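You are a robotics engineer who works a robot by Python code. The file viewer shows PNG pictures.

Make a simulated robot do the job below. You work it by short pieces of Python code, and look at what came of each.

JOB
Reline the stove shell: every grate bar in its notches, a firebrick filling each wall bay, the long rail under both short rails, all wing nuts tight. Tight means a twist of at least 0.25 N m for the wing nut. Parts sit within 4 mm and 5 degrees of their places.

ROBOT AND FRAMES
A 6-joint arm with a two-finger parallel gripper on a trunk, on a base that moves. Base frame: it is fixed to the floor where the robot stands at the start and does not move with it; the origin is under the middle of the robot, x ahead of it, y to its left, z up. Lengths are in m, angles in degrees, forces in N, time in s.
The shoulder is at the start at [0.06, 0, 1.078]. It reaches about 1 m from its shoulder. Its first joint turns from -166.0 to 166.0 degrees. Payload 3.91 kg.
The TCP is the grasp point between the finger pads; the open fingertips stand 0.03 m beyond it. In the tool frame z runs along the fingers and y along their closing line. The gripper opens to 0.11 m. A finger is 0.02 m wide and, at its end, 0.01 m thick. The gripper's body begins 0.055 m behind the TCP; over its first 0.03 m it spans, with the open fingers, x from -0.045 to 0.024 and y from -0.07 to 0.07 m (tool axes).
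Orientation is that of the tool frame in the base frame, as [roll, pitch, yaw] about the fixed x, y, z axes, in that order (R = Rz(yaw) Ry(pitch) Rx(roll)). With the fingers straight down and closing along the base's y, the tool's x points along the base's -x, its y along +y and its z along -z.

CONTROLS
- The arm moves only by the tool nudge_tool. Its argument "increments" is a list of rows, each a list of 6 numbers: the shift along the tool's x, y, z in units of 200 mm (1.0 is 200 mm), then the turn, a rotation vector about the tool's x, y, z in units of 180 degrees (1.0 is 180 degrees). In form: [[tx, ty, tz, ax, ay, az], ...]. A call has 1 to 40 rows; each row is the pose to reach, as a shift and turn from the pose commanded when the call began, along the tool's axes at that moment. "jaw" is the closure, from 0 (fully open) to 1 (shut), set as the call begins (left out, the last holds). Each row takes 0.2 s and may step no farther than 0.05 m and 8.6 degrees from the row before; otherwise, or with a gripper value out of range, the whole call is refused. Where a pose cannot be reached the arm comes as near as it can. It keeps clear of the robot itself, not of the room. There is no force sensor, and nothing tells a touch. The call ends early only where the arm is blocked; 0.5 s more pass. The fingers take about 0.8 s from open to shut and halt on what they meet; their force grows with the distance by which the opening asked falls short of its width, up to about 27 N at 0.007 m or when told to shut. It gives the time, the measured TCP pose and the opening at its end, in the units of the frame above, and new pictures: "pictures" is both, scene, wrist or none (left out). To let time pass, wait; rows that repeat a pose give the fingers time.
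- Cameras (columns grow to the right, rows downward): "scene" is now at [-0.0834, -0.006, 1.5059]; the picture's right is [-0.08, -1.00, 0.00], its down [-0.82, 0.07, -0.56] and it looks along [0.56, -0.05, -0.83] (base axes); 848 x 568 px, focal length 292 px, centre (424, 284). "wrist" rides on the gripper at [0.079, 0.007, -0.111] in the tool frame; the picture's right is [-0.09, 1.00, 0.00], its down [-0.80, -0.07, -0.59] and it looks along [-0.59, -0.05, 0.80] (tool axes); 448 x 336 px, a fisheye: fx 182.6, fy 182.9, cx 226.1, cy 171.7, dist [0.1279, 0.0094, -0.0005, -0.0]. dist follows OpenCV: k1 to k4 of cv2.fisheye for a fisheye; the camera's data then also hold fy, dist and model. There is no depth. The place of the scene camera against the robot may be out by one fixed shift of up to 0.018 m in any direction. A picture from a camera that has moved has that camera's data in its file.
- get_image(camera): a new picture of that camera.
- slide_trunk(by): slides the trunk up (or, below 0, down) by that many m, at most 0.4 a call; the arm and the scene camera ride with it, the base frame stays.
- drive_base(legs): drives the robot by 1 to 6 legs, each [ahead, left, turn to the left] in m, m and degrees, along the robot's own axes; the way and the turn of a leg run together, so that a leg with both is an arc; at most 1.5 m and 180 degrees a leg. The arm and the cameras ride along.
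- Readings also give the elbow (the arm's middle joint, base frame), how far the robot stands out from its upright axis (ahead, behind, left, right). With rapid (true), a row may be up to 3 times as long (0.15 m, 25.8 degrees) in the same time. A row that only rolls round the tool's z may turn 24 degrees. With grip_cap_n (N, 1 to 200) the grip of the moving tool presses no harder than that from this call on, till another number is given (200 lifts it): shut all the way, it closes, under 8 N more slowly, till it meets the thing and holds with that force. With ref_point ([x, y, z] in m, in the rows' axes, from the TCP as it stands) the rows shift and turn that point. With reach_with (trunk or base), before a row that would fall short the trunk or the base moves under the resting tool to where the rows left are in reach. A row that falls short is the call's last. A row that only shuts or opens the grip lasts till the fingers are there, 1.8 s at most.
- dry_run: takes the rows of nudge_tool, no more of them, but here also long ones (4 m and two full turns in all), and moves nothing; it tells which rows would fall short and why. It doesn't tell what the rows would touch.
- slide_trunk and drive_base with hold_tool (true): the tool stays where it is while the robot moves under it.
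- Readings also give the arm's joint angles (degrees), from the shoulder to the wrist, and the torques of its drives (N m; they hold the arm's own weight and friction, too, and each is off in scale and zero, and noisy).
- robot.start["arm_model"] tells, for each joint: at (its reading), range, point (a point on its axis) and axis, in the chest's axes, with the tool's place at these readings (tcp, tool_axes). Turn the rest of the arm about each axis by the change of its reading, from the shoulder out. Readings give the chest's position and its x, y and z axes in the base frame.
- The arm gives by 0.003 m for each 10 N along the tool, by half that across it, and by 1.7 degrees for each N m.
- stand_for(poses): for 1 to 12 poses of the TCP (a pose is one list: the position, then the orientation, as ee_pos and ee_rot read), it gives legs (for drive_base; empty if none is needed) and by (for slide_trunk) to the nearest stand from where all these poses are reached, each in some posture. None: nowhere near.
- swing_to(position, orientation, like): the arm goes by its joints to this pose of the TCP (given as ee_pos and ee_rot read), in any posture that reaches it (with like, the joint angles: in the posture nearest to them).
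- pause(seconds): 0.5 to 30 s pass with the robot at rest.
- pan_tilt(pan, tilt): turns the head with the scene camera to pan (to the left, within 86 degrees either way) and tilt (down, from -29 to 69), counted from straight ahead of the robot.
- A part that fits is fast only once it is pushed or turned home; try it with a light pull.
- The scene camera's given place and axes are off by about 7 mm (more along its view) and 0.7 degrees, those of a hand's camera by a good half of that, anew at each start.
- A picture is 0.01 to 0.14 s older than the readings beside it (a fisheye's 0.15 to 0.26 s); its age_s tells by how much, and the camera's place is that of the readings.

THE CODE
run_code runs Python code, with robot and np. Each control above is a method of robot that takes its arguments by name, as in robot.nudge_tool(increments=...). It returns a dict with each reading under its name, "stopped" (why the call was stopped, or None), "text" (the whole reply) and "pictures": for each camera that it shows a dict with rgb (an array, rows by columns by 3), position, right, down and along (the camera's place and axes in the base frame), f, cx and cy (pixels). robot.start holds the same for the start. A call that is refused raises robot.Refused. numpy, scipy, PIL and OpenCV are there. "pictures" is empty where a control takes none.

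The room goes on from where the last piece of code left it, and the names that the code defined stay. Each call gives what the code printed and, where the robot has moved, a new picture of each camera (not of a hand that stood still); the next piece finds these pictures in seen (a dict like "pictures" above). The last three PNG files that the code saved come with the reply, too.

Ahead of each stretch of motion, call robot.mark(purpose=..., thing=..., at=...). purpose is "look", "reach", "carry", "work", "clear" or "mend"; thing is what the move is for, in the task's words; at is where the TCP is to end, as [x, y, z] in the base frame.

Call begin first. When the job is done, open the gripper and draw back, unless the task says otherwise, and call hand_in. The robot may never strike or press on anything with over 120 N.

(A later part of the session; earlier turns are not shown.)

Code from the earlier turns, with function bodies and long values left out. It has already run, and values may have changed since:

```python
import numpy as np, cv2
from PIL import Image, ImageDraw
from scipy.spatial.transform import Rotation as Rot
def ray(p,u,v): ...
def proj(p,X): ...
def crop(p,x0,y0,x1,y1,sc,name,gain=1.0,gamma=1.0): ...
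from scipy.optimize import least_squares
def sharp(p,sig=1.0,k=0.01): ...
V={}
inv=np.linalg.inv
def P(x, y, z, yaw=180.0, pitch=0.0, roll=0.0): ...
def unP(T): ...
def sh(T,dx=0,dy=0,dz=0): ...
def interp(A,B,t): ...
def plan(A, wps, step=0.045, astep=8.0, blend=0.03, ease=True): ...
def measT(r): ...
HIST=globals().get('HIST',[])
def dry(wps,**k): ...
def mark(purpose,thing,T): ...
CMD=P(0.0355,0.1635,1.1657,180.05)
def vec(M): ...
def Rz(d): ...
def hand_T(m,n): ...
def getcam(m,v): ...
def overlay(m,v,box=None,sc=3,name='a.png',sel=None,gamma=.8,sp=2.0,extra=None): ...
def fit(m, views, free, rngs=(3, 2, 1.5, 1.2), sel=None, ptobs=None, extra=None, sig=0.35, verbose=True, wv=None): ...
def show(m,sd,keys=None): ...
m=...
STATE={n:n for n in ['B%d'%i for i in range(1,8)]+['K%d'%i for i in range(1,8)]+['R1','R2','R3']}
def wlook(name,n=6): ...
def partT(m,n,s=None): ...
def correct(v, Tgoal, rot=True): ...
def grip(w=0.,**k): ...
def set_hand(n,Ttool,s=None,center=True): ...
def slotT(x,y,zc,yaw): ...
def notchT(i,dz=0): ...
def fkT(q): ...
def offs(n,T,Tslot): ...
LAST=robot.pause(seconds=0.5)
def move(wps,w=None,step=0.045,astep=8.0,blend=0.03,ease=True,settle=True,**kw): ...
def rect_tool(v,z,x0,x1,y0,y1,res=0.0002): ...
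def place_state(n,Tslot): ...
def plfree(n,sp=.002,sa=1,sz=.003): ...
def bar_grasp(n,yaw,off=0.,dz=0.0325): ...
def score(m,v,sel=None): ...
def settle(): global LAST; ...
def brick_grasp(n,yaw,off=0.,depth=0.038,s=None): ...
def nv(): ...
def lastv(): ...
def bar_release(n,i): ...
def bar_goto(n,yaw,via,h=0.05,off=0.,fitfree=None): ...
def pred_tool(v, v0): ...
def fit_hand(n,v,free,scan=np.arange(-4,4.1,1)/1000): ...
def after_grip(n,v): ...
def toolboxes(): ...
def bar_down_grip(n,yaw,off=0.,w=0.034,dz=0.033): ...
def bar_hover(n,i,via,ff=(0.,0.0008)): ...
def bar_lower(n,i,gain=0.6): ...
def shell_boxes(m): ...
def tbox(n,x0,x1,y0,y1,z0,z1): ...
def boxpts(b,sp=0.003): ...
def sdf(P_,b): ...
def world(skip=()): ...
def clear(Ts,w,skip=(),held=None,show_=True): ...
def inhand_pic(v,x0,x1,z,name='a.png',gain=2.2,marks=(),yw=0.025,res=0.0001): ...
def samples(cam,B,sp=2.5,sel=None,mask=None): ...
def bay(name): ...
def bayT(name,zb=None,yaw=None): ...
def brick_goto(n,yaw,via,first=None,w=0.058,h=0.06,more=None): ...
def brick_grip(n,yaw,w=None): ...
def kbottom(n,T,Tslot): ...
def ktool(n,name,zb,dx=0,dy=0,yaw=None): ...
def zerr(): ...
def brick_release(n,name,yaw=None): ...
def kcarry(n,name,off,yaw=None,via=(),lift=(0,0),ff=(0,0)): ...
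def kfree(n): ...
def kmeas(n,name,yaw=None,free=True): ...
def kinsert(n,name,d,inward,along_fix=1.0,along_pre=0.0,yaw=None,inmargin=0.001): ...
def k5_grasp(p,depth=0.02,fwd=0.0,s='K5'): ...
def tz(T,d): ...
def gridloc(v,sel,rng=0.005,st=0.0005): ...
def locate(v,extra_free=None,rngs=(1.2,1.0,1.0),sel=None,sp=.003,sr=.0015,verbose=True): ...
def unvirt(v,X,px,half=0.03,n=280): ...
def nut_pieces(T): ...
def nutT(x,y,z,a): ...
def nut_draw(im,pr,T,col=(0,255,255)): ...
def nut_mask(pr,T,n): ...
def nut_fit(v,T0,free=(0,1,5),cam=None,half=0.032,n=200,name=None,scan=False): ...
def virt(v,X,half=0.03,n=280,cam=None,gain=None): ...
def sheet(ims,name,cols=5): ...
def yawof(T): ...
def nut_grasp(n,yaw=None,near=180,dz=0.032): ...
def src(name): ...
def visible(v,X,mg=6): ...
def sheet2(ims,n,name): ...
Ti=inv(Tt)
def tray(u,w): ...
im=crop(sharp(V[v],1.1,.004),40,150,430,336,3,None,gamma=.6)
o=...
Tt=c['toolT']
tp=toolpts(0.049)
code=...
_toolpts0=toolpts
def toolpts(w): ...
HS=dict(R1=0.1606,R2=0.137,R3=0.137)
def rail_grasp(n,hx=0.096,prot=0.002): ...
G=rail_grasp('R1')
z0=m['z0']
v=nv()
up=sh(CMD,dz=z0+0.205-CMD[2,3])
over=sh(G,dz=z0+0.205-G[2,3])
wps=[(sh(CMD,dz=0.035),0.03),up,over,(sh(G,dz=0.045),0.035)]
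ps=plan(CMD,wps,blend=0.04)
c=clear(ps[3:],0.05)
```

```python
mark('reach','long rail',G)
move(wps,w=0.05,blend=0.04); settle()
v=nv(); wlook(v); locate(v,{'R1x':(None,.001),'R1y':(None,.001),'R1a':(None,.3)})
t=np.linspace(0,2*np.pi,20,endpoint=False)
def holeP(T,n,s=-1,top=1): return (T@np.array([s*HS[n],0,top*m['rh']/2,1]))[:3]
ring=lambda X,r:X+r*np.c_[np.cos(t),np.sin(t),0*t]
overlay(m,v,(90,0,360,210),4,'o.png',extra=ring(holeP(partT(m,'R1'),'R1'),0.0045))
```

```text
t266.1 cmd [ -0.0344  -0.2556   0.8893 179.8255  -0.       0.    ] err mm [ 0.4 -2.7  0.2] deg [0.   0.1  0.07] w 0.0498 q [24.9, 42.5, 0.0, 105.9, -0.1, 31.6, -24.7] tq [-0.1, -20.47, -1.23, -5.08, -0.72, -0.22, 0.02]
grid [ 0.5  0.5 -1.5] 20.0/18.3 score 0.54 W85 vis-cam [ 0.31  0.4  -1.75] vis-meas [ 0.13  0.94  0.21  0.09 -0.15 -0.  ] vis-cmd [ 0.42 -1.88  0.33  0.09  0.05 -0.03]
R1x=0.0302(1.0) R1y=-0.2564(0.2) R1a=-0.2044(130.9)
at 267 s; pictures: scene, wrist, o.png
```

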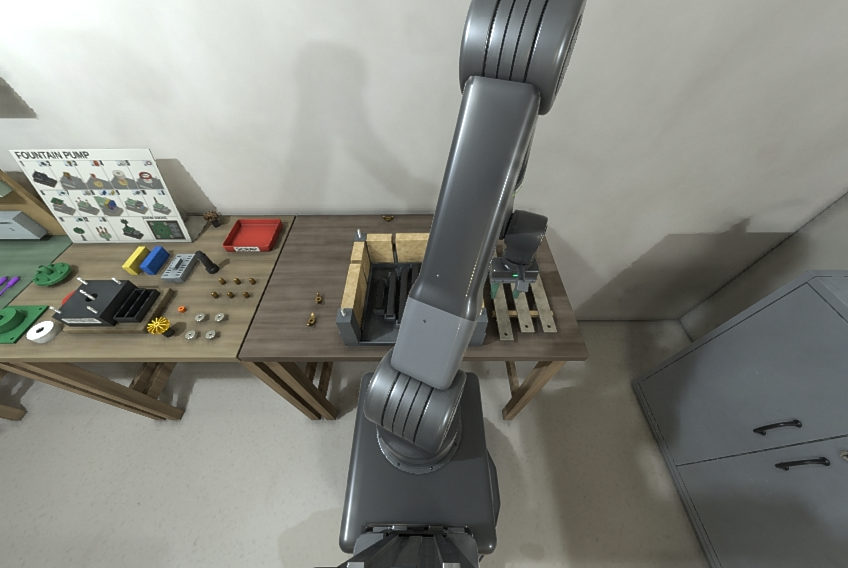

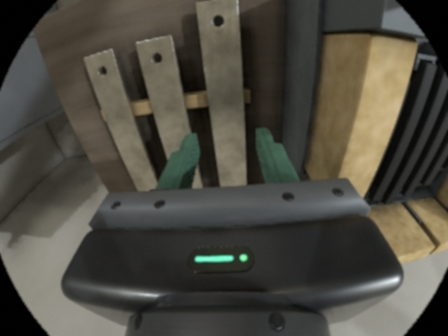

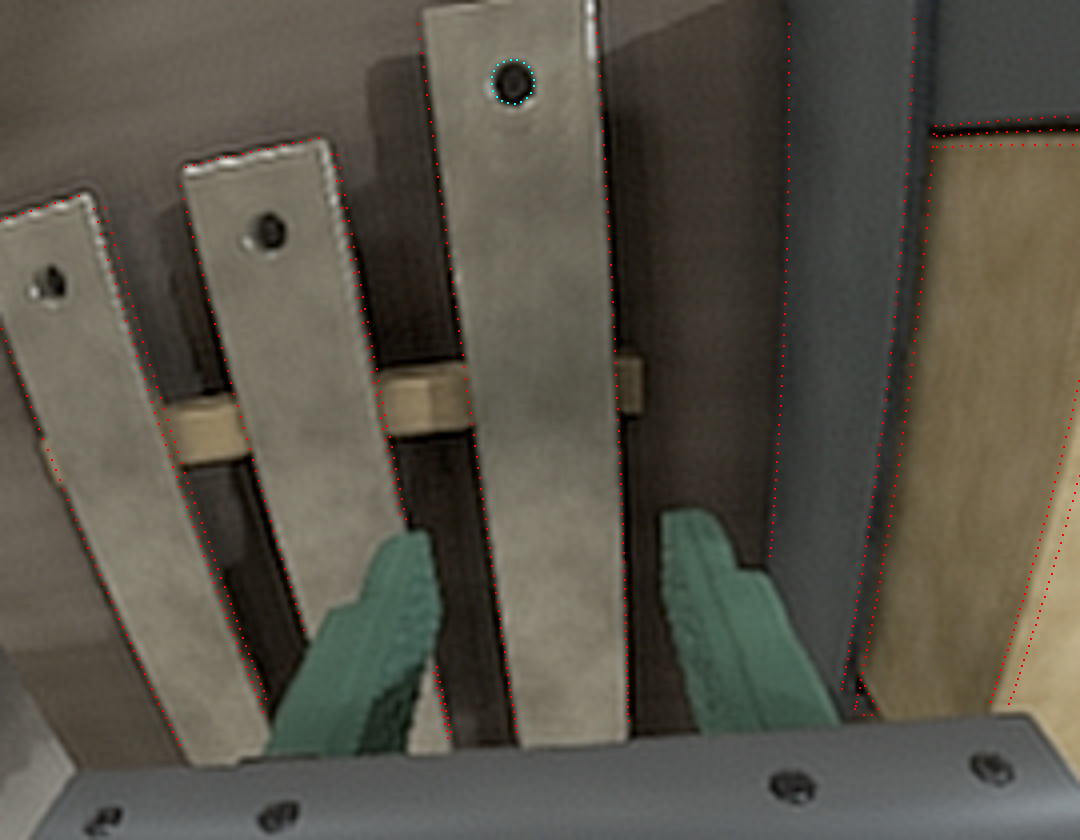

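```python
code='''
tt=np.linspace(0,2*np.pi,20,endpoint=False)
def holeP(T,n,s=-1,top=1): return (T@np.array([s*HS[n],0,top*m['rh']/2,1]))[:3]
def ring(X,r): return X+r*np.c_[np.cos(tt),np.sin(tt),0*tt]
def rail_grip(n,prot=0.002):
    G=rail_grasp(n,prot=prot); C=correct(lastv(),G,rot=False); C[1,3]=CMD[1,3]+(C[1,3]-CMD[1,3])*0.4; C[2,3]-=0.0005
    move([(C,0.025)]); grip(0); settle()
    v0=lastv(); v=nv(); s_=STATE.pop(n); wlook(v); T=locate(v)
    set_hand(n,T,s_); V[v]['parts']=dict(STATE); print('from map',vec(hand_T(m,n)))
    return v
'''
open('lib21.py','w').write(code); exec(code)
v=rail_grip('R1')
T=getcam(m,v)['toolT']@hand_T(m,'R1')
overlay(m,v,(120,0,340,210),4,'o.png',extra=ring(holeP(T,'R1',1),0.0045))
```

```text
t267.7 cmd [ -0.0349  -0.255    0.8435 179.7956  -0.       0.    ] err mm [-0.8 -2.5  0.8] deg [0.  0.2 0. ] w 0.0498 q [24.9, 49.1, 0.0, 106.0, -0.1, 24.9, -24.7] tq [-0.27, -21.46, -1.63, -3.44, -0.65, -0.23, 0.06]
t268.8 cmd [ -0.0349  -0.255    0.8435 179.7956  -0.       0.    ] err mm [-1.2 -2.5  1.1] deg [0.2 0.1 0.2] w 0.0347 q [25.0, 49.1, 0.0, 105.9, 0.1, 25.2, -25.0] tq [0.57, -20.81, -1.14, -3.82, -0.76, -0.09, 0.05]
grid [-1.   2.5  0.5] 17.6/16.2 score 0.66 W86 vis-cam [-0.57  2.69  0.5 ] vis-meas [ 1.02  1.82  0.75 -0.14  0.11 -0.14] vis-cmd [-0.24 -0.74  1.89  0.06  0.21  0.07]
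from map [-65.37   0.    26.32 180.    -0.     0.34]
at 269 s; pictures: scene, wrist, o.png
```

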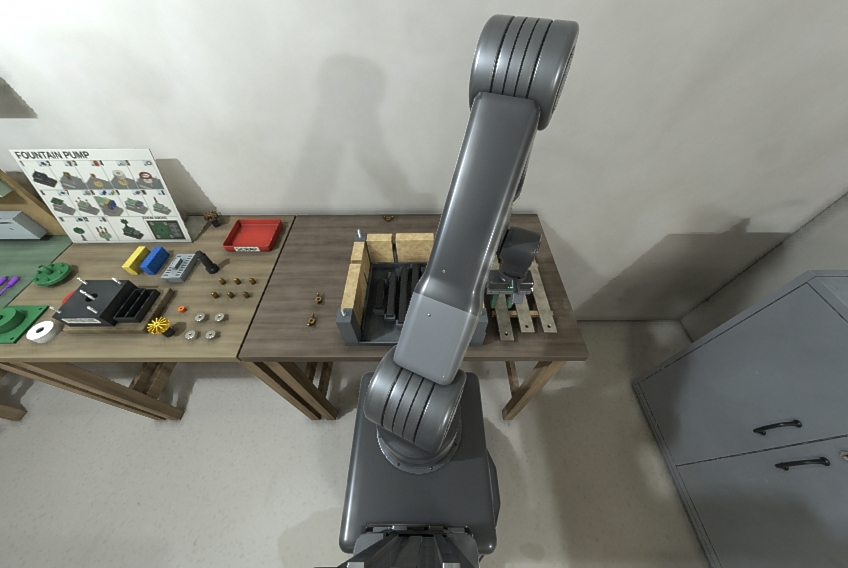

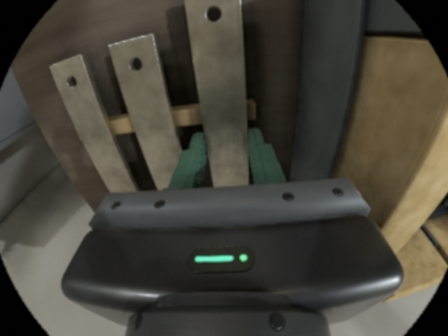

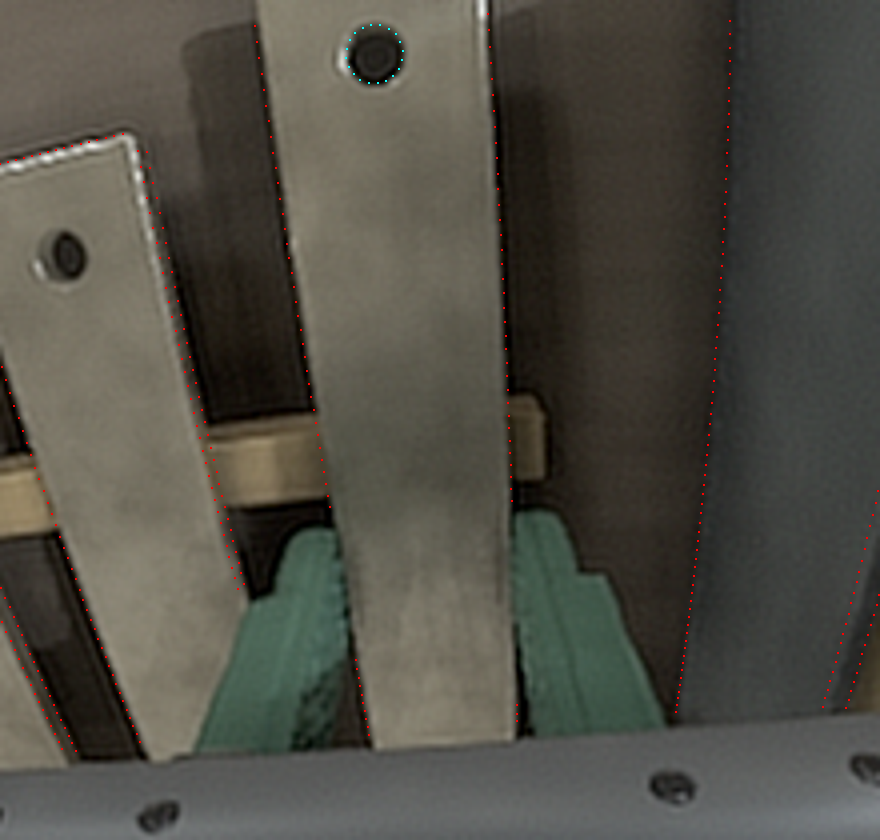

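```python
n='R1'
sd=fit(m,[v],{n+'hy':(None,.001),n+'ha':(None,.5),n+'hp':(None,1.),n+'hz':(None,.0005)},rngs=(2,1.5,1.2),sel=lambda s:s==n,verbose=False); show(m,sd)
mark('carry','long rail',P(0.1406,-0.073,z0+0.147,270))
move([(sh(CMD,dz=0.025),0.012)]); settle()
v=nv(); wlook(v); 
sd=fit(m,[v],{n+'hy':(None,.001),n+'ha':(None,.5),n+'hp':(None,5.),n+'hz':(None,.0003)},rngs=(4,3,2,1.5,1.2),sel=lambda s:s==n,verbose=False); show(m,sd)
locate(v); print(LAST['joint torques'])
T=getcam(m,v)['toolT']@hand_T(m,'R1')
overlay(m,v,(120,0,340,210),4,'o.png',extra=ring(holeP(T,'R1',1),0.0045))
```

```text
R1hy=0.0001(0.3) R1ha=-0.0494(134.6) R1hp=-1.3112(359.0) R1hz=0.0264(0.5)
t270.6 cmd [ -0.0349  -0.255    0.8685 179.7956  -0.       0.    ] err mm [-1.2 -2.   0.6] deg [0.2 0.1 0. ] w 0.0347 q [25.0, 45.3, 0.0, 106.2, 0.3, 28.6, -25.1] tq [0.3, -22.71, -1.58, -4.75, -0.71, -0.15, -0.08]
R1hy=-0.0008(0.3) R1ha=0.3749(153.5) R1hp=2.3155(365.9) R1hz=0.0265(0.3)
grid [-0.   0.5 -0.5] 17.9/17.1 score 0.59 W87 vis-cam [-0.14  0.81 -0.4 ] vis-meas [ 0.49  0.67  0.87  0.01 -0.06  0.03] vis-cmd [-0.79 -1.08  1.32  0.21 -0.07  0.03]
[-0.38, -22.83, -1.22, -5.2, -0.69, -0.27, -0.04]
at 271 s; pictures: scene, wrist, o.png
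```

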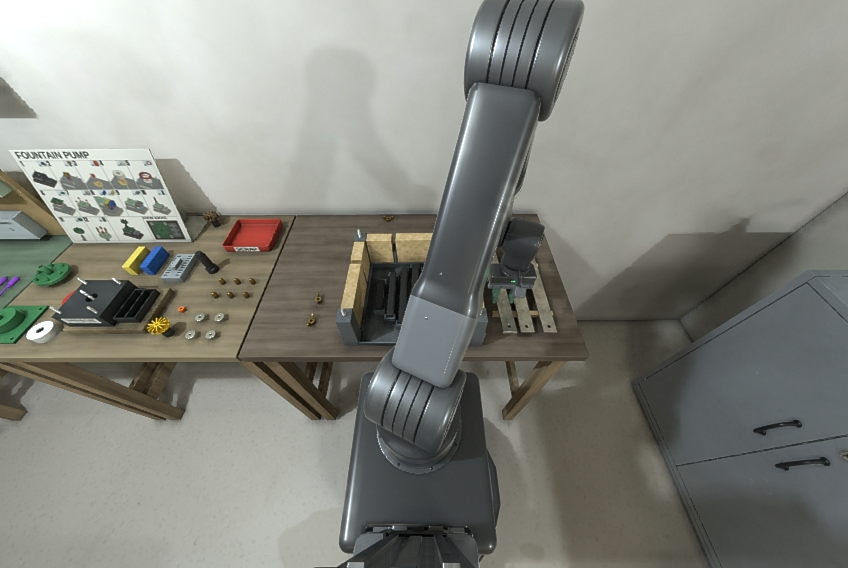

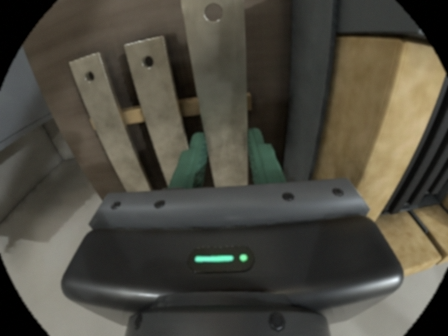

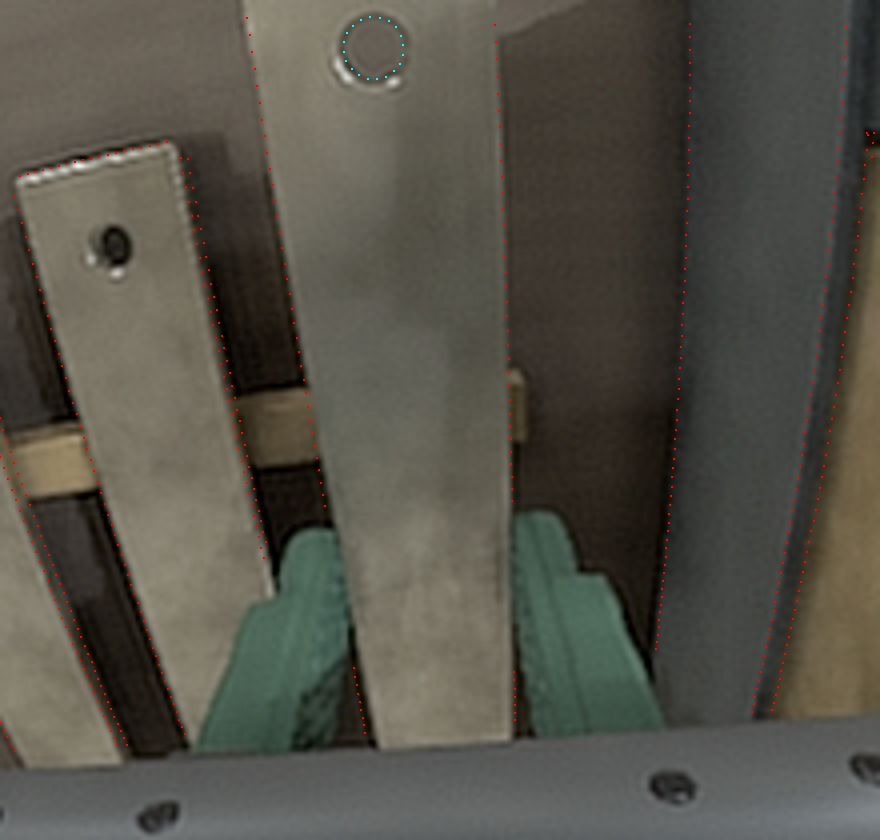

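```python
code='''
def set_rail(n,gx,gz,pitch,hy=None,ha=None):
    # rail point at distance gx from its centre (toward the near end) sits at tool (0,.,gz)
    if hy is not None: m[n+'hy']=hy
    if ha is not None: m[n+'ha']=ha
    m[n+'hp']=pitch; R=hand_T(m,n)[:3,:3]; p=np.array([0,0,gz])-R@np.array([gx,0,0]); m[n+'hx']=p[0]; m[n+'hz']=p[2]
def rail_edges(v,n,xs=None,H=None,rng=2.5):
    # subpixel side edges of the held rail; returns rays in the tool frame
    c=getcam(m,v); Tt=c['toolT']; H=hand_T(m,n) if H is None else H; g=V[v]['f32'].astype(np.float32); out=[]
    x0=-(inv(H)@[0,0,0,1])[0]*-1
    for s in(-1,1):
        for x in (np.arange(0.018,0.099,0.002) if xs is None else xs):
            q=lambda xx:proj(c,(Tt@H@[x0+xx,s*m['rw']/2,m['rh']/2,1])[:3]); a=q(x); d=q(x+.001)-a; d/=np.linalg.norm(d); nn=np.array([-d[1],d[0]])
            if a[1]<2.5: continue
            ss=np.arange(-rng-2,rng+2.01,.1); pr=0
            for k in(-1,0,1):
                uv=(a+k*d+ss[:,None]*nn).astype(np.float32); pr=pr+cv2.remap(g,uv[None,:,0],uv[None,:,1],cv2.INTER_CUBIC)[0]
            gr=np.linalg.norm(ndi.gaussian_filter1d(pr/3,5,axis=0,order=1),axis=1); gr[np.abs(ss)>rng]=0; i=gr.argmax()
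            out.append((s,x,a+ss[i]*nn,nn,gr[i]*10))
    return out
def rail_fit(v,n,gx,gz,sz=0.0003,pitch=None,verbose=True,fixw=True):
    c=getcam(m,v); Tt=c['toolT']; p=np.array([m[n+'hp'] if pitch is None else pitch,m[n+'hy']+gx*np.radians(m[n+'ha']),m[n+'ha'],gz])
    def Hof(p):
        H=np.eye(4); H[:3,:3]=Rot.from_euler('xyz',[180,p[0],p[2]],degrees=True).as_matrix(); H[:3,3]=np.array([0,p[1],p[3]])-H[:3,:3]@[gx,0,0]; return H
    for rng in(3.5,2,1.2):
        E=rail_edges(v,n,H=Hof(p),rng=rng); E=[e for e in E if e[4]>2.5]
        def res(p):
            H=Tt@Hof(p); r=[]
            for s,x,uv,nn,g in E:
                a=proj(c,(H@[gx+x,s*m['rw']/2,m['rh']/2,1])[:3]); b=proj(c,(H@[gx+x+.001,s*m['rw']/2,m['rh']/2,1])[:3]); d=(b-a)/np.linalg.norm(b-a); r.append((uv-a)@[-d[1],d[0]]/.2)
            return np.r_[r,(p[3]-gz)/sz*3]
        s_=least_squares(res,p,loss='soft_l1',x_scale=[1,.001,.3,.001]); p=s_.x
    H=Hof(p); m[n+'hx'],m[n+'hy'],m[n+'hz']=H[:3,3]; m[n+'hp']=p[0]; m[n+'ha']=p[2]; m[n+'hr']=180.
    if verbose: print(v,'pitch %.2f y %.2f yaw %.2f z %.2f'%(p[0],p[1]*1e3,p[2],p[3]*1e3),'n',len(E),'rms %.2f'%(np.sqrt(np.mean(s_.fun[:-1]**2))*.2))
    return p
'''
from scipy import ndimage as ndi
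from scipy.optimize import least_squares
open('lib22.py','w').write(code); exec(code)
m['R1hy']=0;m['R1ha']=0
rail_fit('W86','R1',0.0654,0.0263,pitch=0.); rail_fit('W86','R1',0.0654,0.0263,sz=.003,pitch=0.)
m['R1hy']=0;m['R1ha']=0
rail_fit('W87','R1',0.0654,0.0263,pitch=7.)
v=nv(); wlook(v); locate(v); rail_fit(v,'R1',0.0654,0.0263)
T=getcam(m,v)['toolT']@hand_T(m,'R1'); print('far end bottom',(T@[-0.178,0,-0.0025,1])[:3]-[0,0,z0],'at batten',(T@[-0.09,0,-0.0025,1])[:3]-[0,0,z0])
overlay(m,v,(120,0,340,210),4,'o.png',extra=ring(holeP(T,'R1',1),0.0045))
```

```text
W86 pitch -1.50 y -0.16 yaw 0.01 z 29.75 n 82 rms 0.23
W86 pitch 0.13 y -0.19 yaw 0.04 z 31.82 n 82 rms 0.16
W87 pitch 6.08 y -0.16 yaw 0.31 z 28.93 n 79 rms 0.28
grid [-0.   0.5 -0.5] 18.0/17.2 score 0.60 W88 vis-cam [-0.09  0.74 -0.39] vis-meas [ 0.53  0.6   0.88  0.02 -0.04  0.02] vis-cmd [-0.74 -1.15  1.33  0.22 -0.04  0.03]
W88 pitch 6.05 y -0.20 yaw 0.34 z 28.88 n 79 rms 0.29
far end bottom [ 0.2062 -0.2583  0.0106] at batten [ 0.1187 -0.2576  0.0198]
at 271 s; pictures: o.png
```

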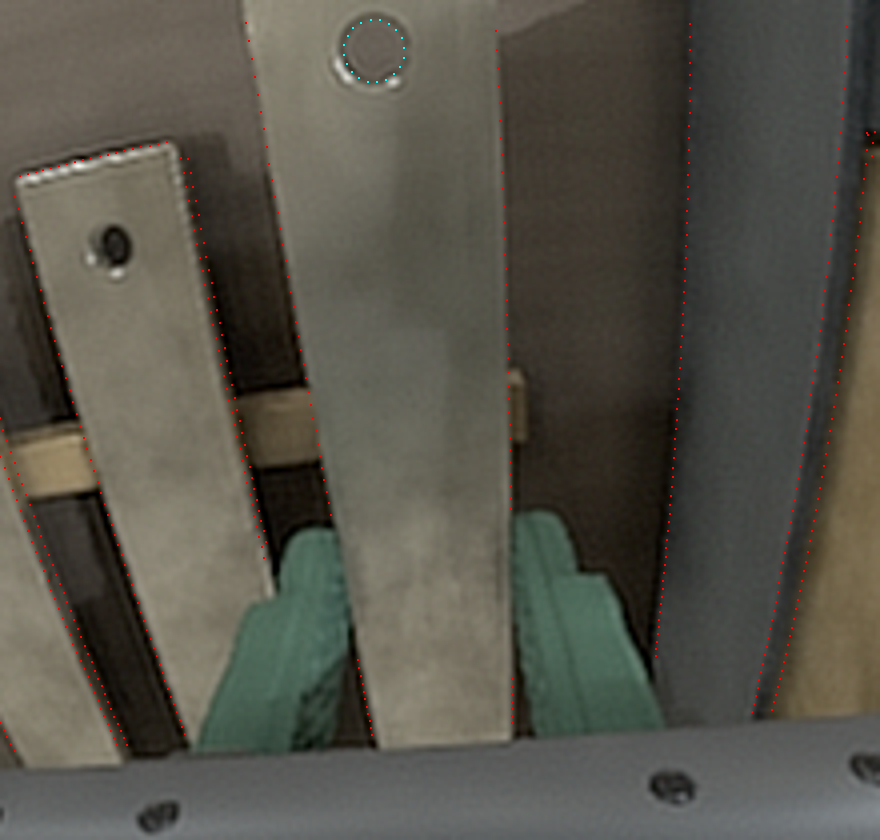

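```python
m['rw']=0.0353
rail_fit('W88','R1',0.0654,0.0263)
mark('mend','long rail',sh(CMD,dz=-0.025))
move([(sh(CMD,dz=-0.0255),0.012)]); grip(0.048); settle()
STATE['R1']='R1'
v=nv(); wlook(v); locate(v,{'R1y':(None,.001),'R1a':(None,.3)})
overlay(m,v,(120,0,340,210),4,'o.png',extra=ring(holeP(partT(m,'R1'),'R1'),0.0045))
```

```text
W88 pitch 7.61 y -0.04 yaw 0.38 z 26.32 n 79 rms 0.21
t272.1 cmd [ -0.0349  -0.255    0.843  179.7956  -0.       0.    ] err mm [-1.8 -1.3  2.3] deg [ 0.1 -0.6 -0.1] w 0.0347 q [25.0, 48.7, 0.0, 106.5, 0.8, 24.2, -25.5] tq [-0.96, -22.45, -1.53, -3.87, -0.73, 0.05, -0.1]
t272.9 cmd [ -0.0349  -0.255    0.843  179.7956  -0.       0.    ] err mm [-1.7 -2.4  1.4] deg [ 0.2 -0.  -0.1] w 0.0479 q [24.9, 48.9, 0.0, 106.3, 0.3, 24.8, -24.9] tq [-0.29, -21.4, -1.14, -4.23, -0.64, -0.06, 0.03]
grid [-0.5 -0.5 -1. ] 18.7/18.1 score 0.65 W89 vis-cam [-0.52 -0.14 -0.46] vis-meas [ 0.1   1.76  0.1  -0.04 -0.07  0.  ] vis-cmd [-1.63 -0.6   1.54  0.16 -0.08 -0.09]
R1y=-0.2560(0.3) R1a=-0.4226(129.8)
at 273 s; pictures: scene, wrist, o.png
```

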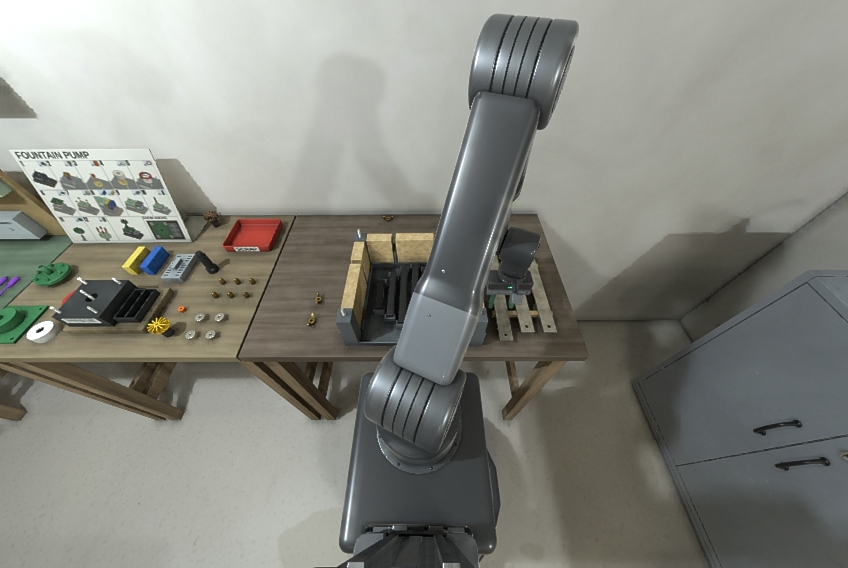

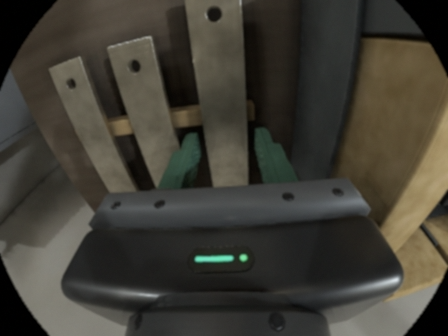

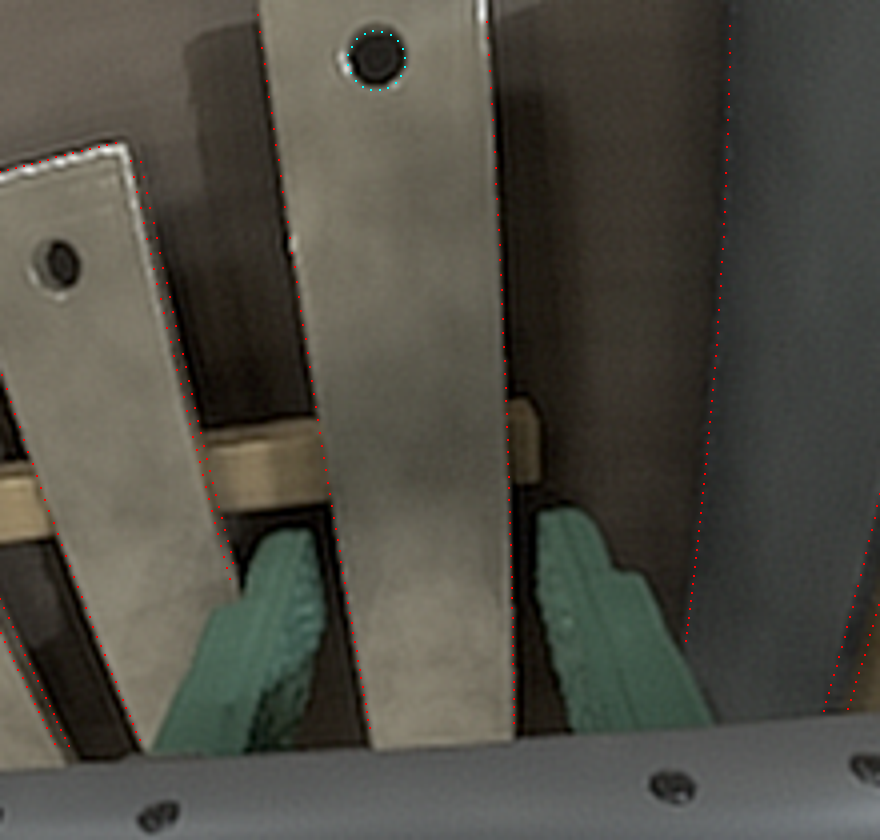

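```python
G=rail_grasp('R1',hx=HS['R1'],prot=0.002); C=correct(lastv(),G,rot=False); C[1,3]=CMD[1,3]+(C[1,3]-CMD[1,3])*0.6; C[0,3]+=0.0005; C[2,3]-=0.0003
print(unP(C)); clear([interp(CMD,C,s) for s in np.linspace(0,1,8)],0.048)
mark('mend','long rail',C)
move([(C,0.03)]); grip(0); settle()
v=nv(); wlook(v); T=locate(v,{'R1y':(None,.001),'R1a':(None,.3)})
overlay(m,v,(90,0,360,210),4,'o.png')
```

```text
[  0.0323  -0.2552   0.8424 179.5774  -0.       0.    ]
{'body': (7.5, 'K6'), 'cam': (44.9, 'post'), 'wrist': (38.9, 'K6'), 'fing': (5.6, 'R1')}
t274.6 cmd [  0.0323  -0.2552   0.8424 179.5774  -0.       0.    ] err mm [2.9 0.2 1.1] deg [0.2  0.1  0.12] w 0.0479 q [21.1, 52.3, 0.0, 95.7, 0.2, 32.1, -21.0] tq [-0.23, -23.67, -1.13, -4.59, -0.59, -0.21, -0.07]
t275.9 cmd [  0.0323  -0.2552   0.8424 179.5774  -0.       0.    ] err mm [2.6 0.1 1.3] deg [0.1  0.1  0.12] w 0.0348 q [21.1, 52.2, 0.0, 95.8, 0.1, 32.1, -20.9] tq [-0.2, -23.85, -1.16, -4.73, -0.71, -0.12, 0.09]
grid [ 1. -0. -0.] 15.6/15.1 score 0.63 W90 vis-cam [1.66 0.53 0.1 ] vis-meas [ 0.97 -0.3  -0.81 -0.17 -0.04  0.01] vis-cmd [ 3.53 -0.22  0.45 -0.07  0.06  0.13]
R1y=-0.2553(0.2) R1a=-0.5609(143.2)
at 276 s; pictures: scene, wrist, o.png
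```

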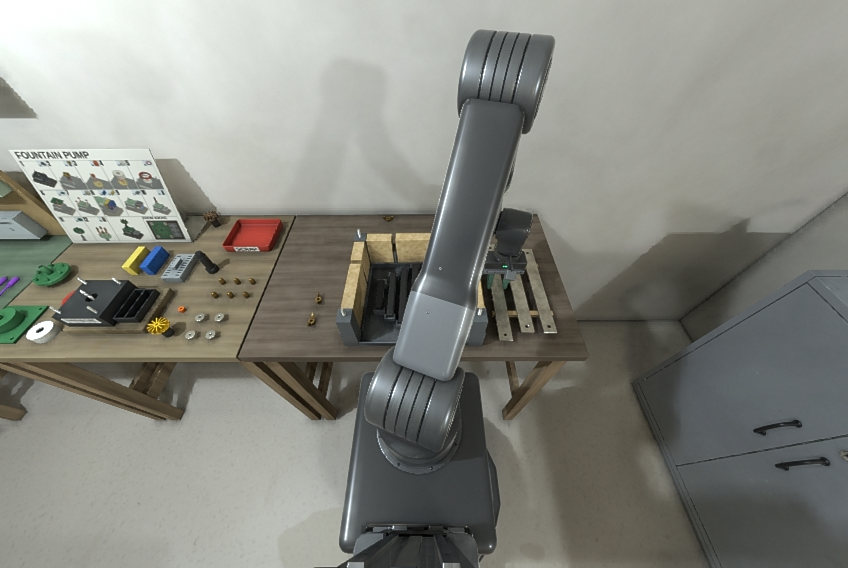

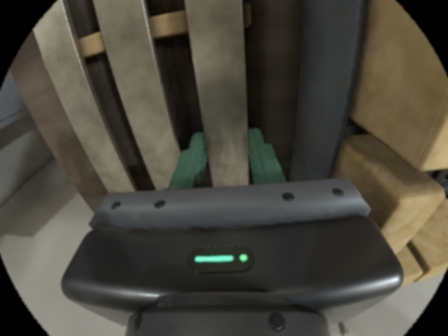

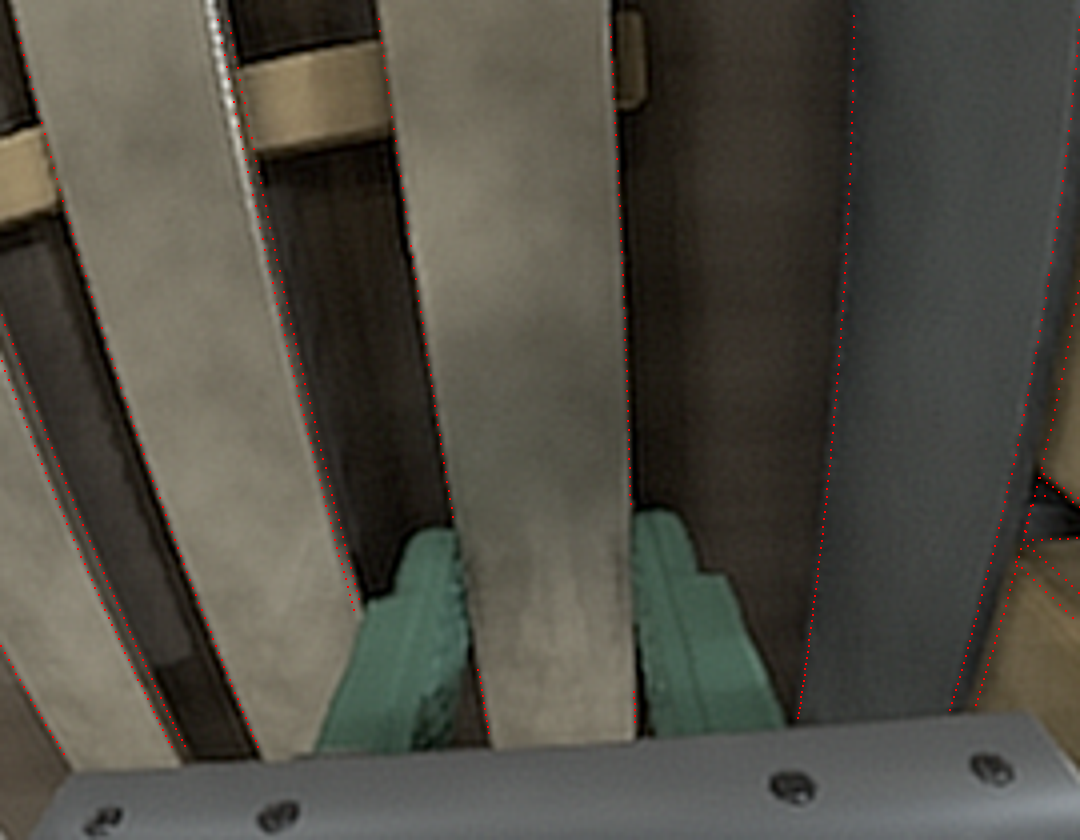

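```python
def orth(v,z,x0,x1,y0,y1,res=0.0002,sh_=True):
    c=getcam(m,v); xs=np.arange(x1,x0,-res); ys=np.arange(y1,y0,-res); X,Y=np.meshgrid(xs,ys,indexing='ij'); uv=proj(c,np.stack([X,Y,np.full_like(X,z)],-1)).astype(np.float32)
    return cv2.remap((sharp(V[v],1.1,.01) if sh_ else V[v])['f32'].astype(np.float32),uv[...,0],uv[...,1],cv2.INTER_CUBIC),xs,ys
ims=[]
for v in('W85','W86','W89','W90'):
    a,xs,ys=orth(v,z0+0.014,-0.15,-0.02,-0.31,-0.22,0.0003); im=Image.fromarray(np.clip(a*1.5,0,255).astype(np.uint8)); ImageDraw.Draw(im).text((2,2),v); ims.append(im)
    a,xs,ys=orth(v,z0+0.014,-0.085,-0.035,-0.287,-0.277,0.0001,False); pr=(a[...,0]-a[...,2]*0.5).mean(1); g=ndi.gaussian_filter1d(pr,4,order=1)
    print(v,'cam x',getcam(m,v)['position'].round(4),'edges',xs[g.argmax()].round(4),xs[g.argmin()].round(4))
sheet2(ims,4,'a.png')
def hole_fit(v,X,r=0.0045,z=None):
    a,xs,ys=orth(v,X[2],X[0]-0.009,X[0]+0.009,X[1]-0.009,X[1]+0.009,0.0001,False); g=a.mean(2); bg=np.median(np.r_[g[10:30].ravel(),g[:,:15].ravel(),g[:,-15:].ravel()]); lo=np.percentile(g[60:120,60:120],20)
    w=np.clip((bg*.9-g)/(bg*.9-lo),0,1); XX,YY=np.meshgrid(xs,ys,indexing='ij'); w[np.hypot(XX-X[0],YY-X[1])>0.0065]=0
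    return np.array([(w*XX).sum()/w.sum(),(w*YY).sum()/w.sum()]),2*np.sqrt(w.sum()/np.pi)*0.0001
for v in('W85','W86','W89'): print(v,hole_fit(v,holeP(partT(m,'R1'),'R1')))
```

```text
W85 cam x [-0.107  -0.251   1.0028] edges -0.053 -0.07
W86 cam x [-0.1078 -0.2493  0.9587] edges -0.0529 -0.0705
W89 cam x [-0.1098 -0.2492  0.9575] edges -0.0537 -0.0712
W90 cam x [-0.0372 -0.2485  0.956 ] edges -0.0508 -0.0648
W85 (array([-0.1301, -0.2557]), np.float32(0.008337474))
W86 (array([-0.1301, -0.2553]), np.float32(0.008662698))
W89 (array([-0.1311, -0.2546]), np.float32(0.008613477))
at 276 s; pictures: a.png
```

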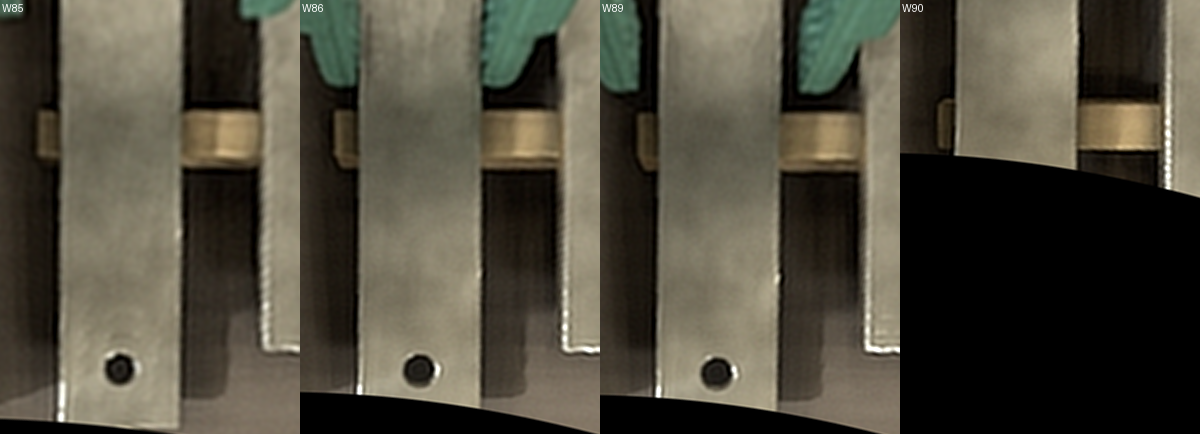

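```python
def texshift(va,vb,z,x0,x1,y0,y1,rng=0.005,s1=0.0006,s2=0.005,res=0.00025):
    def hp(a): 
        g=np.log(a.mean(2)+1); return ndi.gaussian_filter(g,s1/res)-ndi.gaussian_filter(g,s2/res)
    a=hp(orth(va,z,x0,x1,y0,y1,res,False)[0]); ds=np.arange(-rng,rng,0.0002); cs=[]
    for d in ds:
        b=hp(orth(vb,z,x0+d,x1+d,y0,y1,res,False)[0]); k=min(len(a),len(b)); A=a[:k]-a[:k].mean(0); B=b[:k]-b[:k].mean(0); cs.append((A*B).sum()/np.sqrt((A*A).sum()*(B*B).sum()))
    i=int(np.argmax(cs)); return round(ds[i]*1000,2),round(float(cs[i]),2),round(float(cs[max(i-5,0)]),2)
for nm,yc in(('R1',-0.2552),('R2',-0.3156),('R3',-0.3755)):
    for x0,x1 in((-0.06,-0.035),(-0.06,-0.015),(-0.045,-0.01)):
        print(nm,x0,x1,texshift('W89','W90',z0+0.019,x0,x1,yc-0.013,yc+0.013),texshift('W85','W90',z0+0.019,x0,x1,yc-0.013,yc+0.013),texshift('W85','W89',z0+0.019,x0,x1,yc-0.013,yc+0.013))
ims=[]
for v in('W85','W89','W90'):
    a,xs,ys=orth(v,z0+0.019,-0.07,0.02,-0.40,-0.23,0.0004,False); g=np.log(a.mean(2)+1); g=ndi.gaussian_filter(g,1)-ndi.gaussian_filter(g,10); ims.append(Image.fromarray(np.clip(128+g*1500,0,255).astype(np.uint8)).convert('RGB'))
sheet2(ims,3,'a.png')
```

```text
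R1 -0.06 -0.035 (np.float64(3.0), 0.73, 0.7) (np.float64(1.4), 0.75, 0.71) (np.float64(-1.4), 0.94, 0.91)
R1 -0.06 -0.015 (np.float64(2.6), 0.7, 0.67) (np.float64(1.0), 0.72, 0.68) (np.float64(-1.4), 0.9, 0.87)
R1 -0.045 -0.01 (np.float64(2.6), 0.7, 0.66) (np.float64(1.2), 0.71, 0.67) (np.float64(-1.4), 0.88, 0.82)
R2 -0.06 -0.035 (np.float64(2.2), 0.82, 0.73) (np.float64(2.2), 0.95, 0.86) (np.float64(-0.2), 0.85, 0.81)
R2 -0.06 -0.015 (np.float64(2.0), 0.72, 0.69) (np.float64(2.0), 0.51, 0.46) (np.float64(-5.0), 0.44, 0.44)
R2 -0.045 -0.01 (np.float64(0.4), 0.57, 0.54) (np.float64(1.4), 0.25, 0.23) (np.float64(-5.0), 0.49, 0.49)
R3 -0.06 -0.035 (np.float64(2.6), 0.87, 0.81) (np.float64(2.4), 0.88, 0.81) (np.float64(-0.2), 0.98, 0.91)
R3 -0.06 -0.015 (np.float64(2.4), 0.91, 0.85) (np.float64(2.2), 0.94, 0.87) (np.float64(-0.2), 0.96, 0.91)
R3 -0.045 -0.01 (np.float64(2.2), 0.92, 0.84) (np.float64(1.8), 0.92, 0.85) (np.float64(-0.4), 0.92, 0.87)
code120:13: RuntimeWarning: invalid value encountered in log
  a,xs,ys=orth(v,z0+0.019,-0.07,0.02,-0.40,-0.23,0.0004,False); g=np.log(a.mean(2)+1); g=ndi.gaussian_filter(g,1)-ndi.gaussian_filter(g,10); ims.append(Image.fromarray(np.clip(128+g*1500,0,255).astype(np.uint8)).convert('RGB'))
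code120:13: RuntimeWarning: invalid value encountered in cast
  a,xs,ys=orth(v,z0+0.019,-0.07,0.02,-0.40,-0.23,0.0004,False); g=np.log(a.mean(2)+1); g=ndi.gaussian_filter(g,1)-ndi.gaussian_filter(g,10); ims.append(Image.fromarray(np.clip(128+g*1500,0,255).astype(np.uint8)).convert('RGB'))
at 276 s; pictures: a.png
```

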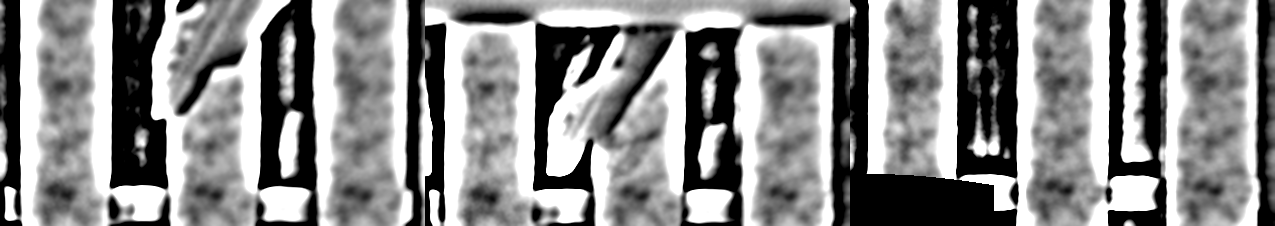

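```python
def ik(T,q0):
    q=np.array(q0,float); idx=[0,1,3,4,5,6]
    for it in range(5):
        F=fkT(q); e=np.r_[T[:3,3]-F[:3,3],Rot.from_matrix(T[:3,:3]@F[:3,:3].T).as_rotvec()]
        J=np.zeros((6,6))
        for j,i in enumerate(idx):
            q2=q.copy(); q2[i]+=0.01; G_=fkT(q2); J[:,j]=np.r_[G_[:3,3]-F[:3,3],Rot.from_matrix(G_[:3,:3]@F[:3,:3].T).as_rotvec()]/0.01
        q[idx]+=np.linalg.solve(J,e)
    return q
rows=[]
for h in HIST[-150:]:
    r=h['r']
    if 'joint angles' not in r: continue
    qc=ik(h['cmd'],r['joint angles']); qm=ik(measT(r),r['joint angles']); rows.append((r['time'],qc,np.array(r['joint angles']),qm))
tq=np.array([r[0] for r in rows]); QC=np.array([r[1] for r in rows]); QJ=np.array([r[2] for r in rows]); QM=np.array([r[3] for r in rows])
for i in range(len(rows)-60,len(rows)):
    print('%.1f'%tq[i],' | '.join('%7.2f %5.2f'%(QC[i,j]-QC[i-1,j],QJ[i,j]-QC[i,j]) for j in(0,1,3,4,5,6)))
```

```text
177.9  -16.83  0.16 |    9.41 -0.66 |  -32.72  1.03 |    0.02 -0.10 |   23.31 -0.07 |   -2.20  0.11
179.6   -0.24  0.09 |    5.08 -0.53 |    0.66  0.87 |   -0.00 -0.30 |   -5.74 -0.53 |   -0.12  0.13
180.7    0.00  0.09 |   -0.00 -0.43 |    0.00  0.57 |   -0.00 -0.20 |   -0.00  0.07 |    0.00  0.13
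183.7    4.99  0.00 |  -22.59 -0.64 |   31.85  0.32 |    0.03  0.07 |   -9.26  0.62 |   14.37 -0.14
185.0    0.07  0.14 |    0.62 -0.55 |    0.12  0.30 |    0.00  0.07 |   -0.74  0.46 |   -0.07 -0.27
186.5   -0.00  0.14 |    1.08 -0.43 |    0.40  0.20 |    0.00  0.07 |   -1.48  0.44 |   -0.00 -0.27
188.0    0.07  0.17 |    4.80 -0.63 |    0.44  0.26 |    0.00  0.17 |   -5.24  0.68 |   -0.07 -0.40
188.9   -0.02  0.19 |    1.24 -0.57 |    0.38  0.17 |    0.00  0.06 |   -1.62  0.70 |    0.02 -0.32
190.2    0.00  0.09 |    0.00 -0.47 |   -0.00  0.37 |   -0.00 -0.24 |    0.00 -0.10 |    0.00 -0.02
191.1    0.00 -0.01 |   -6.09 -0.58 |   -1.40 -0.03 |   -0.00 -0.23 |    7.48  0.42 |    0.00  0.08
194.1    8.32  0.07 |   12.76 -0.84 |  -22.93  1.10 |    5.56  0.11 |  -11.39 -0.19 |   66.91 -0.33
195.7   -0.44  0.11 |    7.12 -0.86 |   -4.49  0.99 |   -0.11 -0.08 |   -2.68  0.09 |    0.59 -0.02
196.9   -0.00  0.01 |   -0.00 -0.86 |    0.00  1.09 |    0.00 -0.28 |   -0.00 -0.41 |    0.00  0.18
198.7   -6.37  0.18 |   -7.49 -0.77 |   18.19  0.70 |   -3.23 -0.35 |  -11.04  0.23 |    8.22 -0.04
200.0    0.00  0.18 |   -0.00 -0.37 |    0.00  0.50 |    0.00 -0.35 |   -0.00  0.13 |    0.00 -0.04
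201.1    0.12  0.16 |   -7.65 -0.52 |    3.75  0.65 |   -0.17 -0.38 |    3.90  0.13 |    0.11  0.06
204.1   -0.22  0.08 |    8.95 -0.67 |  -22.47  0.82 |   -2.08 -0.00 |   35.48 -0.35 |  -88.20 -0.04
205.7   -0.04  0.22 |    4.95 -0.41 |    1.14  0.48 |   -0.00 -0.00 |   -6.08 -0.16 |   -0.03 -0.11
206.8    0.00  0.22 |   -0.00 -0.51 |   -0.00  0.58 |   -0.00 -0.00 |    0.00 -0.16 |   -0.00 -0.11
209.9  -12.10  0.13 |  -19.01 -0.60 |   24.23  0.45 |   -0.01 -0.10 |   -5.22  0.05 |   23.17 -0.08
211.8   -0.42  0.05 |    1.47 -0.47 |    0.84  0.31 |   -0.00 -0.10 |   -2.31  0.06 |    0.42  0.10
213.3    0.12  0.13 |    4.63 -0.60 |    0.56  0.65 |   -0.00 -0.10 |   -5.19 -0.25 |   -0.12  0.02
214.1   -0.01  0.04 |    1.26 -0.76 |    0.25  0.41 |   -0.00  0.00 |   -1.51  0.06 |    0.01 -0.10
215.7    0.00  0.04 |    0.00 -0.46 |   -0.00  0.51 |    0.00  0.00 |    0.00 -0.14 |   -0.00 -0.10
216.6    0.00  0.14 |   -5.46 -0.51 |   -1.24  0.45 |    0.00  0.00 |    6.70 -0.04 |   -0.00 -0.19
220.3  -20.71  0.26 |    3.92 -0.23 |   14.61  0.23 |   -0.00  0.30 |  -18.53 -0.00 |   93.82 -0.52
221.9   -0.16  0.11 |    5.09 -0.41 |   -0.08  0.11 |   -0.00  0.21 |   -5.01  0.51 |    1.32 -0.14
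222.7    0.00  0.01 |   -0.00 -0.51 |   -0.00  0.41 |    0.00 -0.39 |    0.00  0.01 |    0.00  0.56
224.1   -6.65  0.16 |    1.00 -0.52 |   -3.13  0.34 |   -0.00  0.21 |    2.12 -0.11 |   12.49 -0.23
225.4    0.00  0.16 |   -0.00 -0.42 |    0.00  0.34 |   -0.00  0.11 |    0.00 -0.11 |    0.00 -0.13
227.5   -1.20 -0.24 |   -9.94 -0.38 |   16.42  0.61 |   -0.00 -0.19 |   -6.48 -0.43 |   10.20  0.37
229.1    0.25  0.01 |    5.73 -0.30 |   -0.45  0.66 |   -0.00 -0.19 |   -5.27 -0.56 |   -0.25  0.22
230.1    0.00  0.01 |    0.00 -0.30 |    0.00  0.66 |    0.00 -0.19 |    0.00 -0.56 |    0.00  0.22
231.8   -6.88  0.29 |    1.75 -0.35 |   -7.17  0.43 |    0.00  0.01 |    5.42 -0.38 |   -9.12 -0.06
232.7    0.00  0.29 |    0.00 -0.25 |   -0.00  0.43 |   -0.00 -0.09 |    0.00 -0.28 |   -0.00 -0.06
233.6   -0.00  0.09 |   -4.22 -0.33 |    0.30  0.63 |    0.00 -0.09 |    3.91 -0.39 |   -0.00  0.14
236.2    1.29  0.10 |    1.21 -0.44 |  -30.74  0.46 |    0.01 -0.10 |   29.53  0.08 |   15.19 -0.15
238.0   -0.35  0.25 |    5.46 -0.61 |    1.28  0.89 |   -0.00  0.20 |   -6.74 -0.38 |    0.89 -0.54
239.0   -0.00  0.25 |   -0.00 -0.61 |    0.00  0.79 |   -0.00  0.30 |    0.00 -0.18 |    0.00 -0.64
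242.5   25.56  0.39 |  -15.81 -0.49 |   16.26  0.42 |   -0.01  0.21 |   -0.46  0.19 |  -25.70 -0.44
244.3    0.28  0.31 |    2.28 -0.37 |   -0.53  0.16 |   -0.00  0.31 |   -1.75  0.53 |   -0.28 -0.57
245.7   -0.36  0.27 |    4.82 -0.59 |    0.90  0.46 |   -0.00  0.21 |   -5.72  0.25 |    0.36 -0.43
246.5    0.14  0.33 |    1.35 -0.84 |    0.28  0.38 |   -0.00  0.21 |   -1.63  0.58 |   -0.14 -0.49
248.0    0.00  0.33 |    0.00 -0.44 |    0.00  0.48 |    0.00  0.11 |   -0.00  0.08 |    0.00 -0.49
250.3   -9.01  0.14 |    6.98 -0.32 |  -28.52  0.30 |    0.01  0.10 |   21.56  0.13 |    9.42 -0.21
251.9   -0.13  0.08 |    4.73 -0.15 |    1.49  0.22 |   -0.00  0.10 |   -6.21  0.14 |   -0.34 -0.18
253.0    0.00  0.08 |   -0.00 -0.25 |    0.00  0.32 |    0.00  0.10 |   -0.00  0.04 |    0.00 -0.18
256.4    0.66  0.12 |  -29.84 -0.40 |   43.93 -0.02 |   -0.00  0.10 |  -14.09  0.63 |   -0.61 -0.27
258.2   -0.54  0.15 |    1.70 -0.50 |    1.52  0.06 |   -0.00  0.10 |   -3.22  0.55 |    0.54 -0.30
259.8   -0.38  0.23 |    6.34 -0.44 |    1.10  0.26 |   -0.00  0.10 |   -7.44  0.39 |    0.38 -0.38
260.6    0.11  0.11 |    1.81 -0.75 |    0.30  0.15 |   -0.00  0.00 |   -2.11  0.90 |   -0.11 -0.17
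261.9   -0.00  0.11 |   -0.00 -0.25 |    0.00  0.05 |   -0.00 -0.10 |    0.00  0.60 |    0.00 -0.17
266.1   63.62  0.29 |    4.41 -0.25 |   -4.48 -0.07 |    0.00 -0.10 |    0.08  0.32 |  -63.34 -0.22
267.7   -0.04  0.33 |    6.58 -0.23 |   -0.02  0.05 |   -0.00 -0.10 |   -6.56  0.18 |    0.07 -0.30
268.8   -0.00  0.43 |    0.00 -0.23 |    0.00 -0.05 |   -0.00  0.10 |    0.00  0.48 |    0.00 -0.60
270.6    0.00  0.43 |   -3.64 -0.39 |    0.18  0.07 |    0.00  0.30 |    3.46  0.42 |   -0.00 -0.70
272.1   -0.00  0.43 |    3.72 -0.71 |   -0.19  0.56 |   -0.00  0.80 |   -3.53 -0.45 |    0.00 -1.10
272.9    0.00  0.33 |    0.00 -0.51 |    0.00  0.36 |   -0.00  0.30 |   -0.00  0.15 |    0.00 -0.50
274.6   -3.47  0.01 |    3.02 -0.12 |  -10.03 -0.21 |    0.00  0.20 |    7.02  0.43 |    3.69 -0.29
275.9   -0.00  0.01 |   -0.00 -0.22 |   -0.00 -0.11 |    0.00  0.10 |    0.00  0.43 |    0.00 -0.19
at 276 s; pictures: none, as the robot has not moved
```

```python
n='R1'; T=getcam(m,'W90')['toolT']; s_=STATE.pop(n); set_hand(n,T,s_); V['W90']['parts']=dict(STATE); print(vec(hand_T(m,n)))
GX={'R1':-0.0042}
p=rail_fit('W90',n,GX[n],m[n+'hz'],sz=0.002,pitch=0.)
def studP(k,z=0.146):
    sx_,sy_=dict(FR=(-1,-1),FL=(-1,1),BR=(1,-1),BL=(1,1))[k]; return np.r_[m['sx'],m['sy'],m['z0']+z]+Rz(m['syaw'])@np.array([sx_*0.137,sy_*0.1606,0])
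cb=(studP('BR')+studP('BL'))/2; print(cb)
zc=z0+0.21
A=P(cb[0]-0.03,studP('BR')[1]+0.092,z0+0.203,270+m['syaw'],-0.9)
wps=[(sh(CMD,dz=0.02),0.02),sh(CMD,dz=zc-CMD[2,3]),A]
ps=plan(CMD,wps,blend=0.02); c=clear(ps[2:],0.035,held=n); print(dry(wps,blend=0.02))
print('min stud gap',min(np.linalg.norm(np.maximum(np.abs((inv(T_@hand_T(m,n))@np.r_[studP(k,zz),1])[:3])-[0.178,0.018,0.0025],0)) for T_ in ps for k in('BR','BL','FR','FL') for zz in(0.13,0.147)))
```

```text
[  5.63   0.    24.12 180.    -0.     0.1 ]
W90 pitch -0.70 y 0.10 yaw 0.26 z 24.21 n 82 rms 0.15
[ 0.1406 -0.0084  0.9483]
{'fing': (37.4, 'K6'), 'held': (27.8, 'stud')}
every row is in reach
min stud gap 0.02954440195849989
at 276 s; pictures: scene, wrist
```

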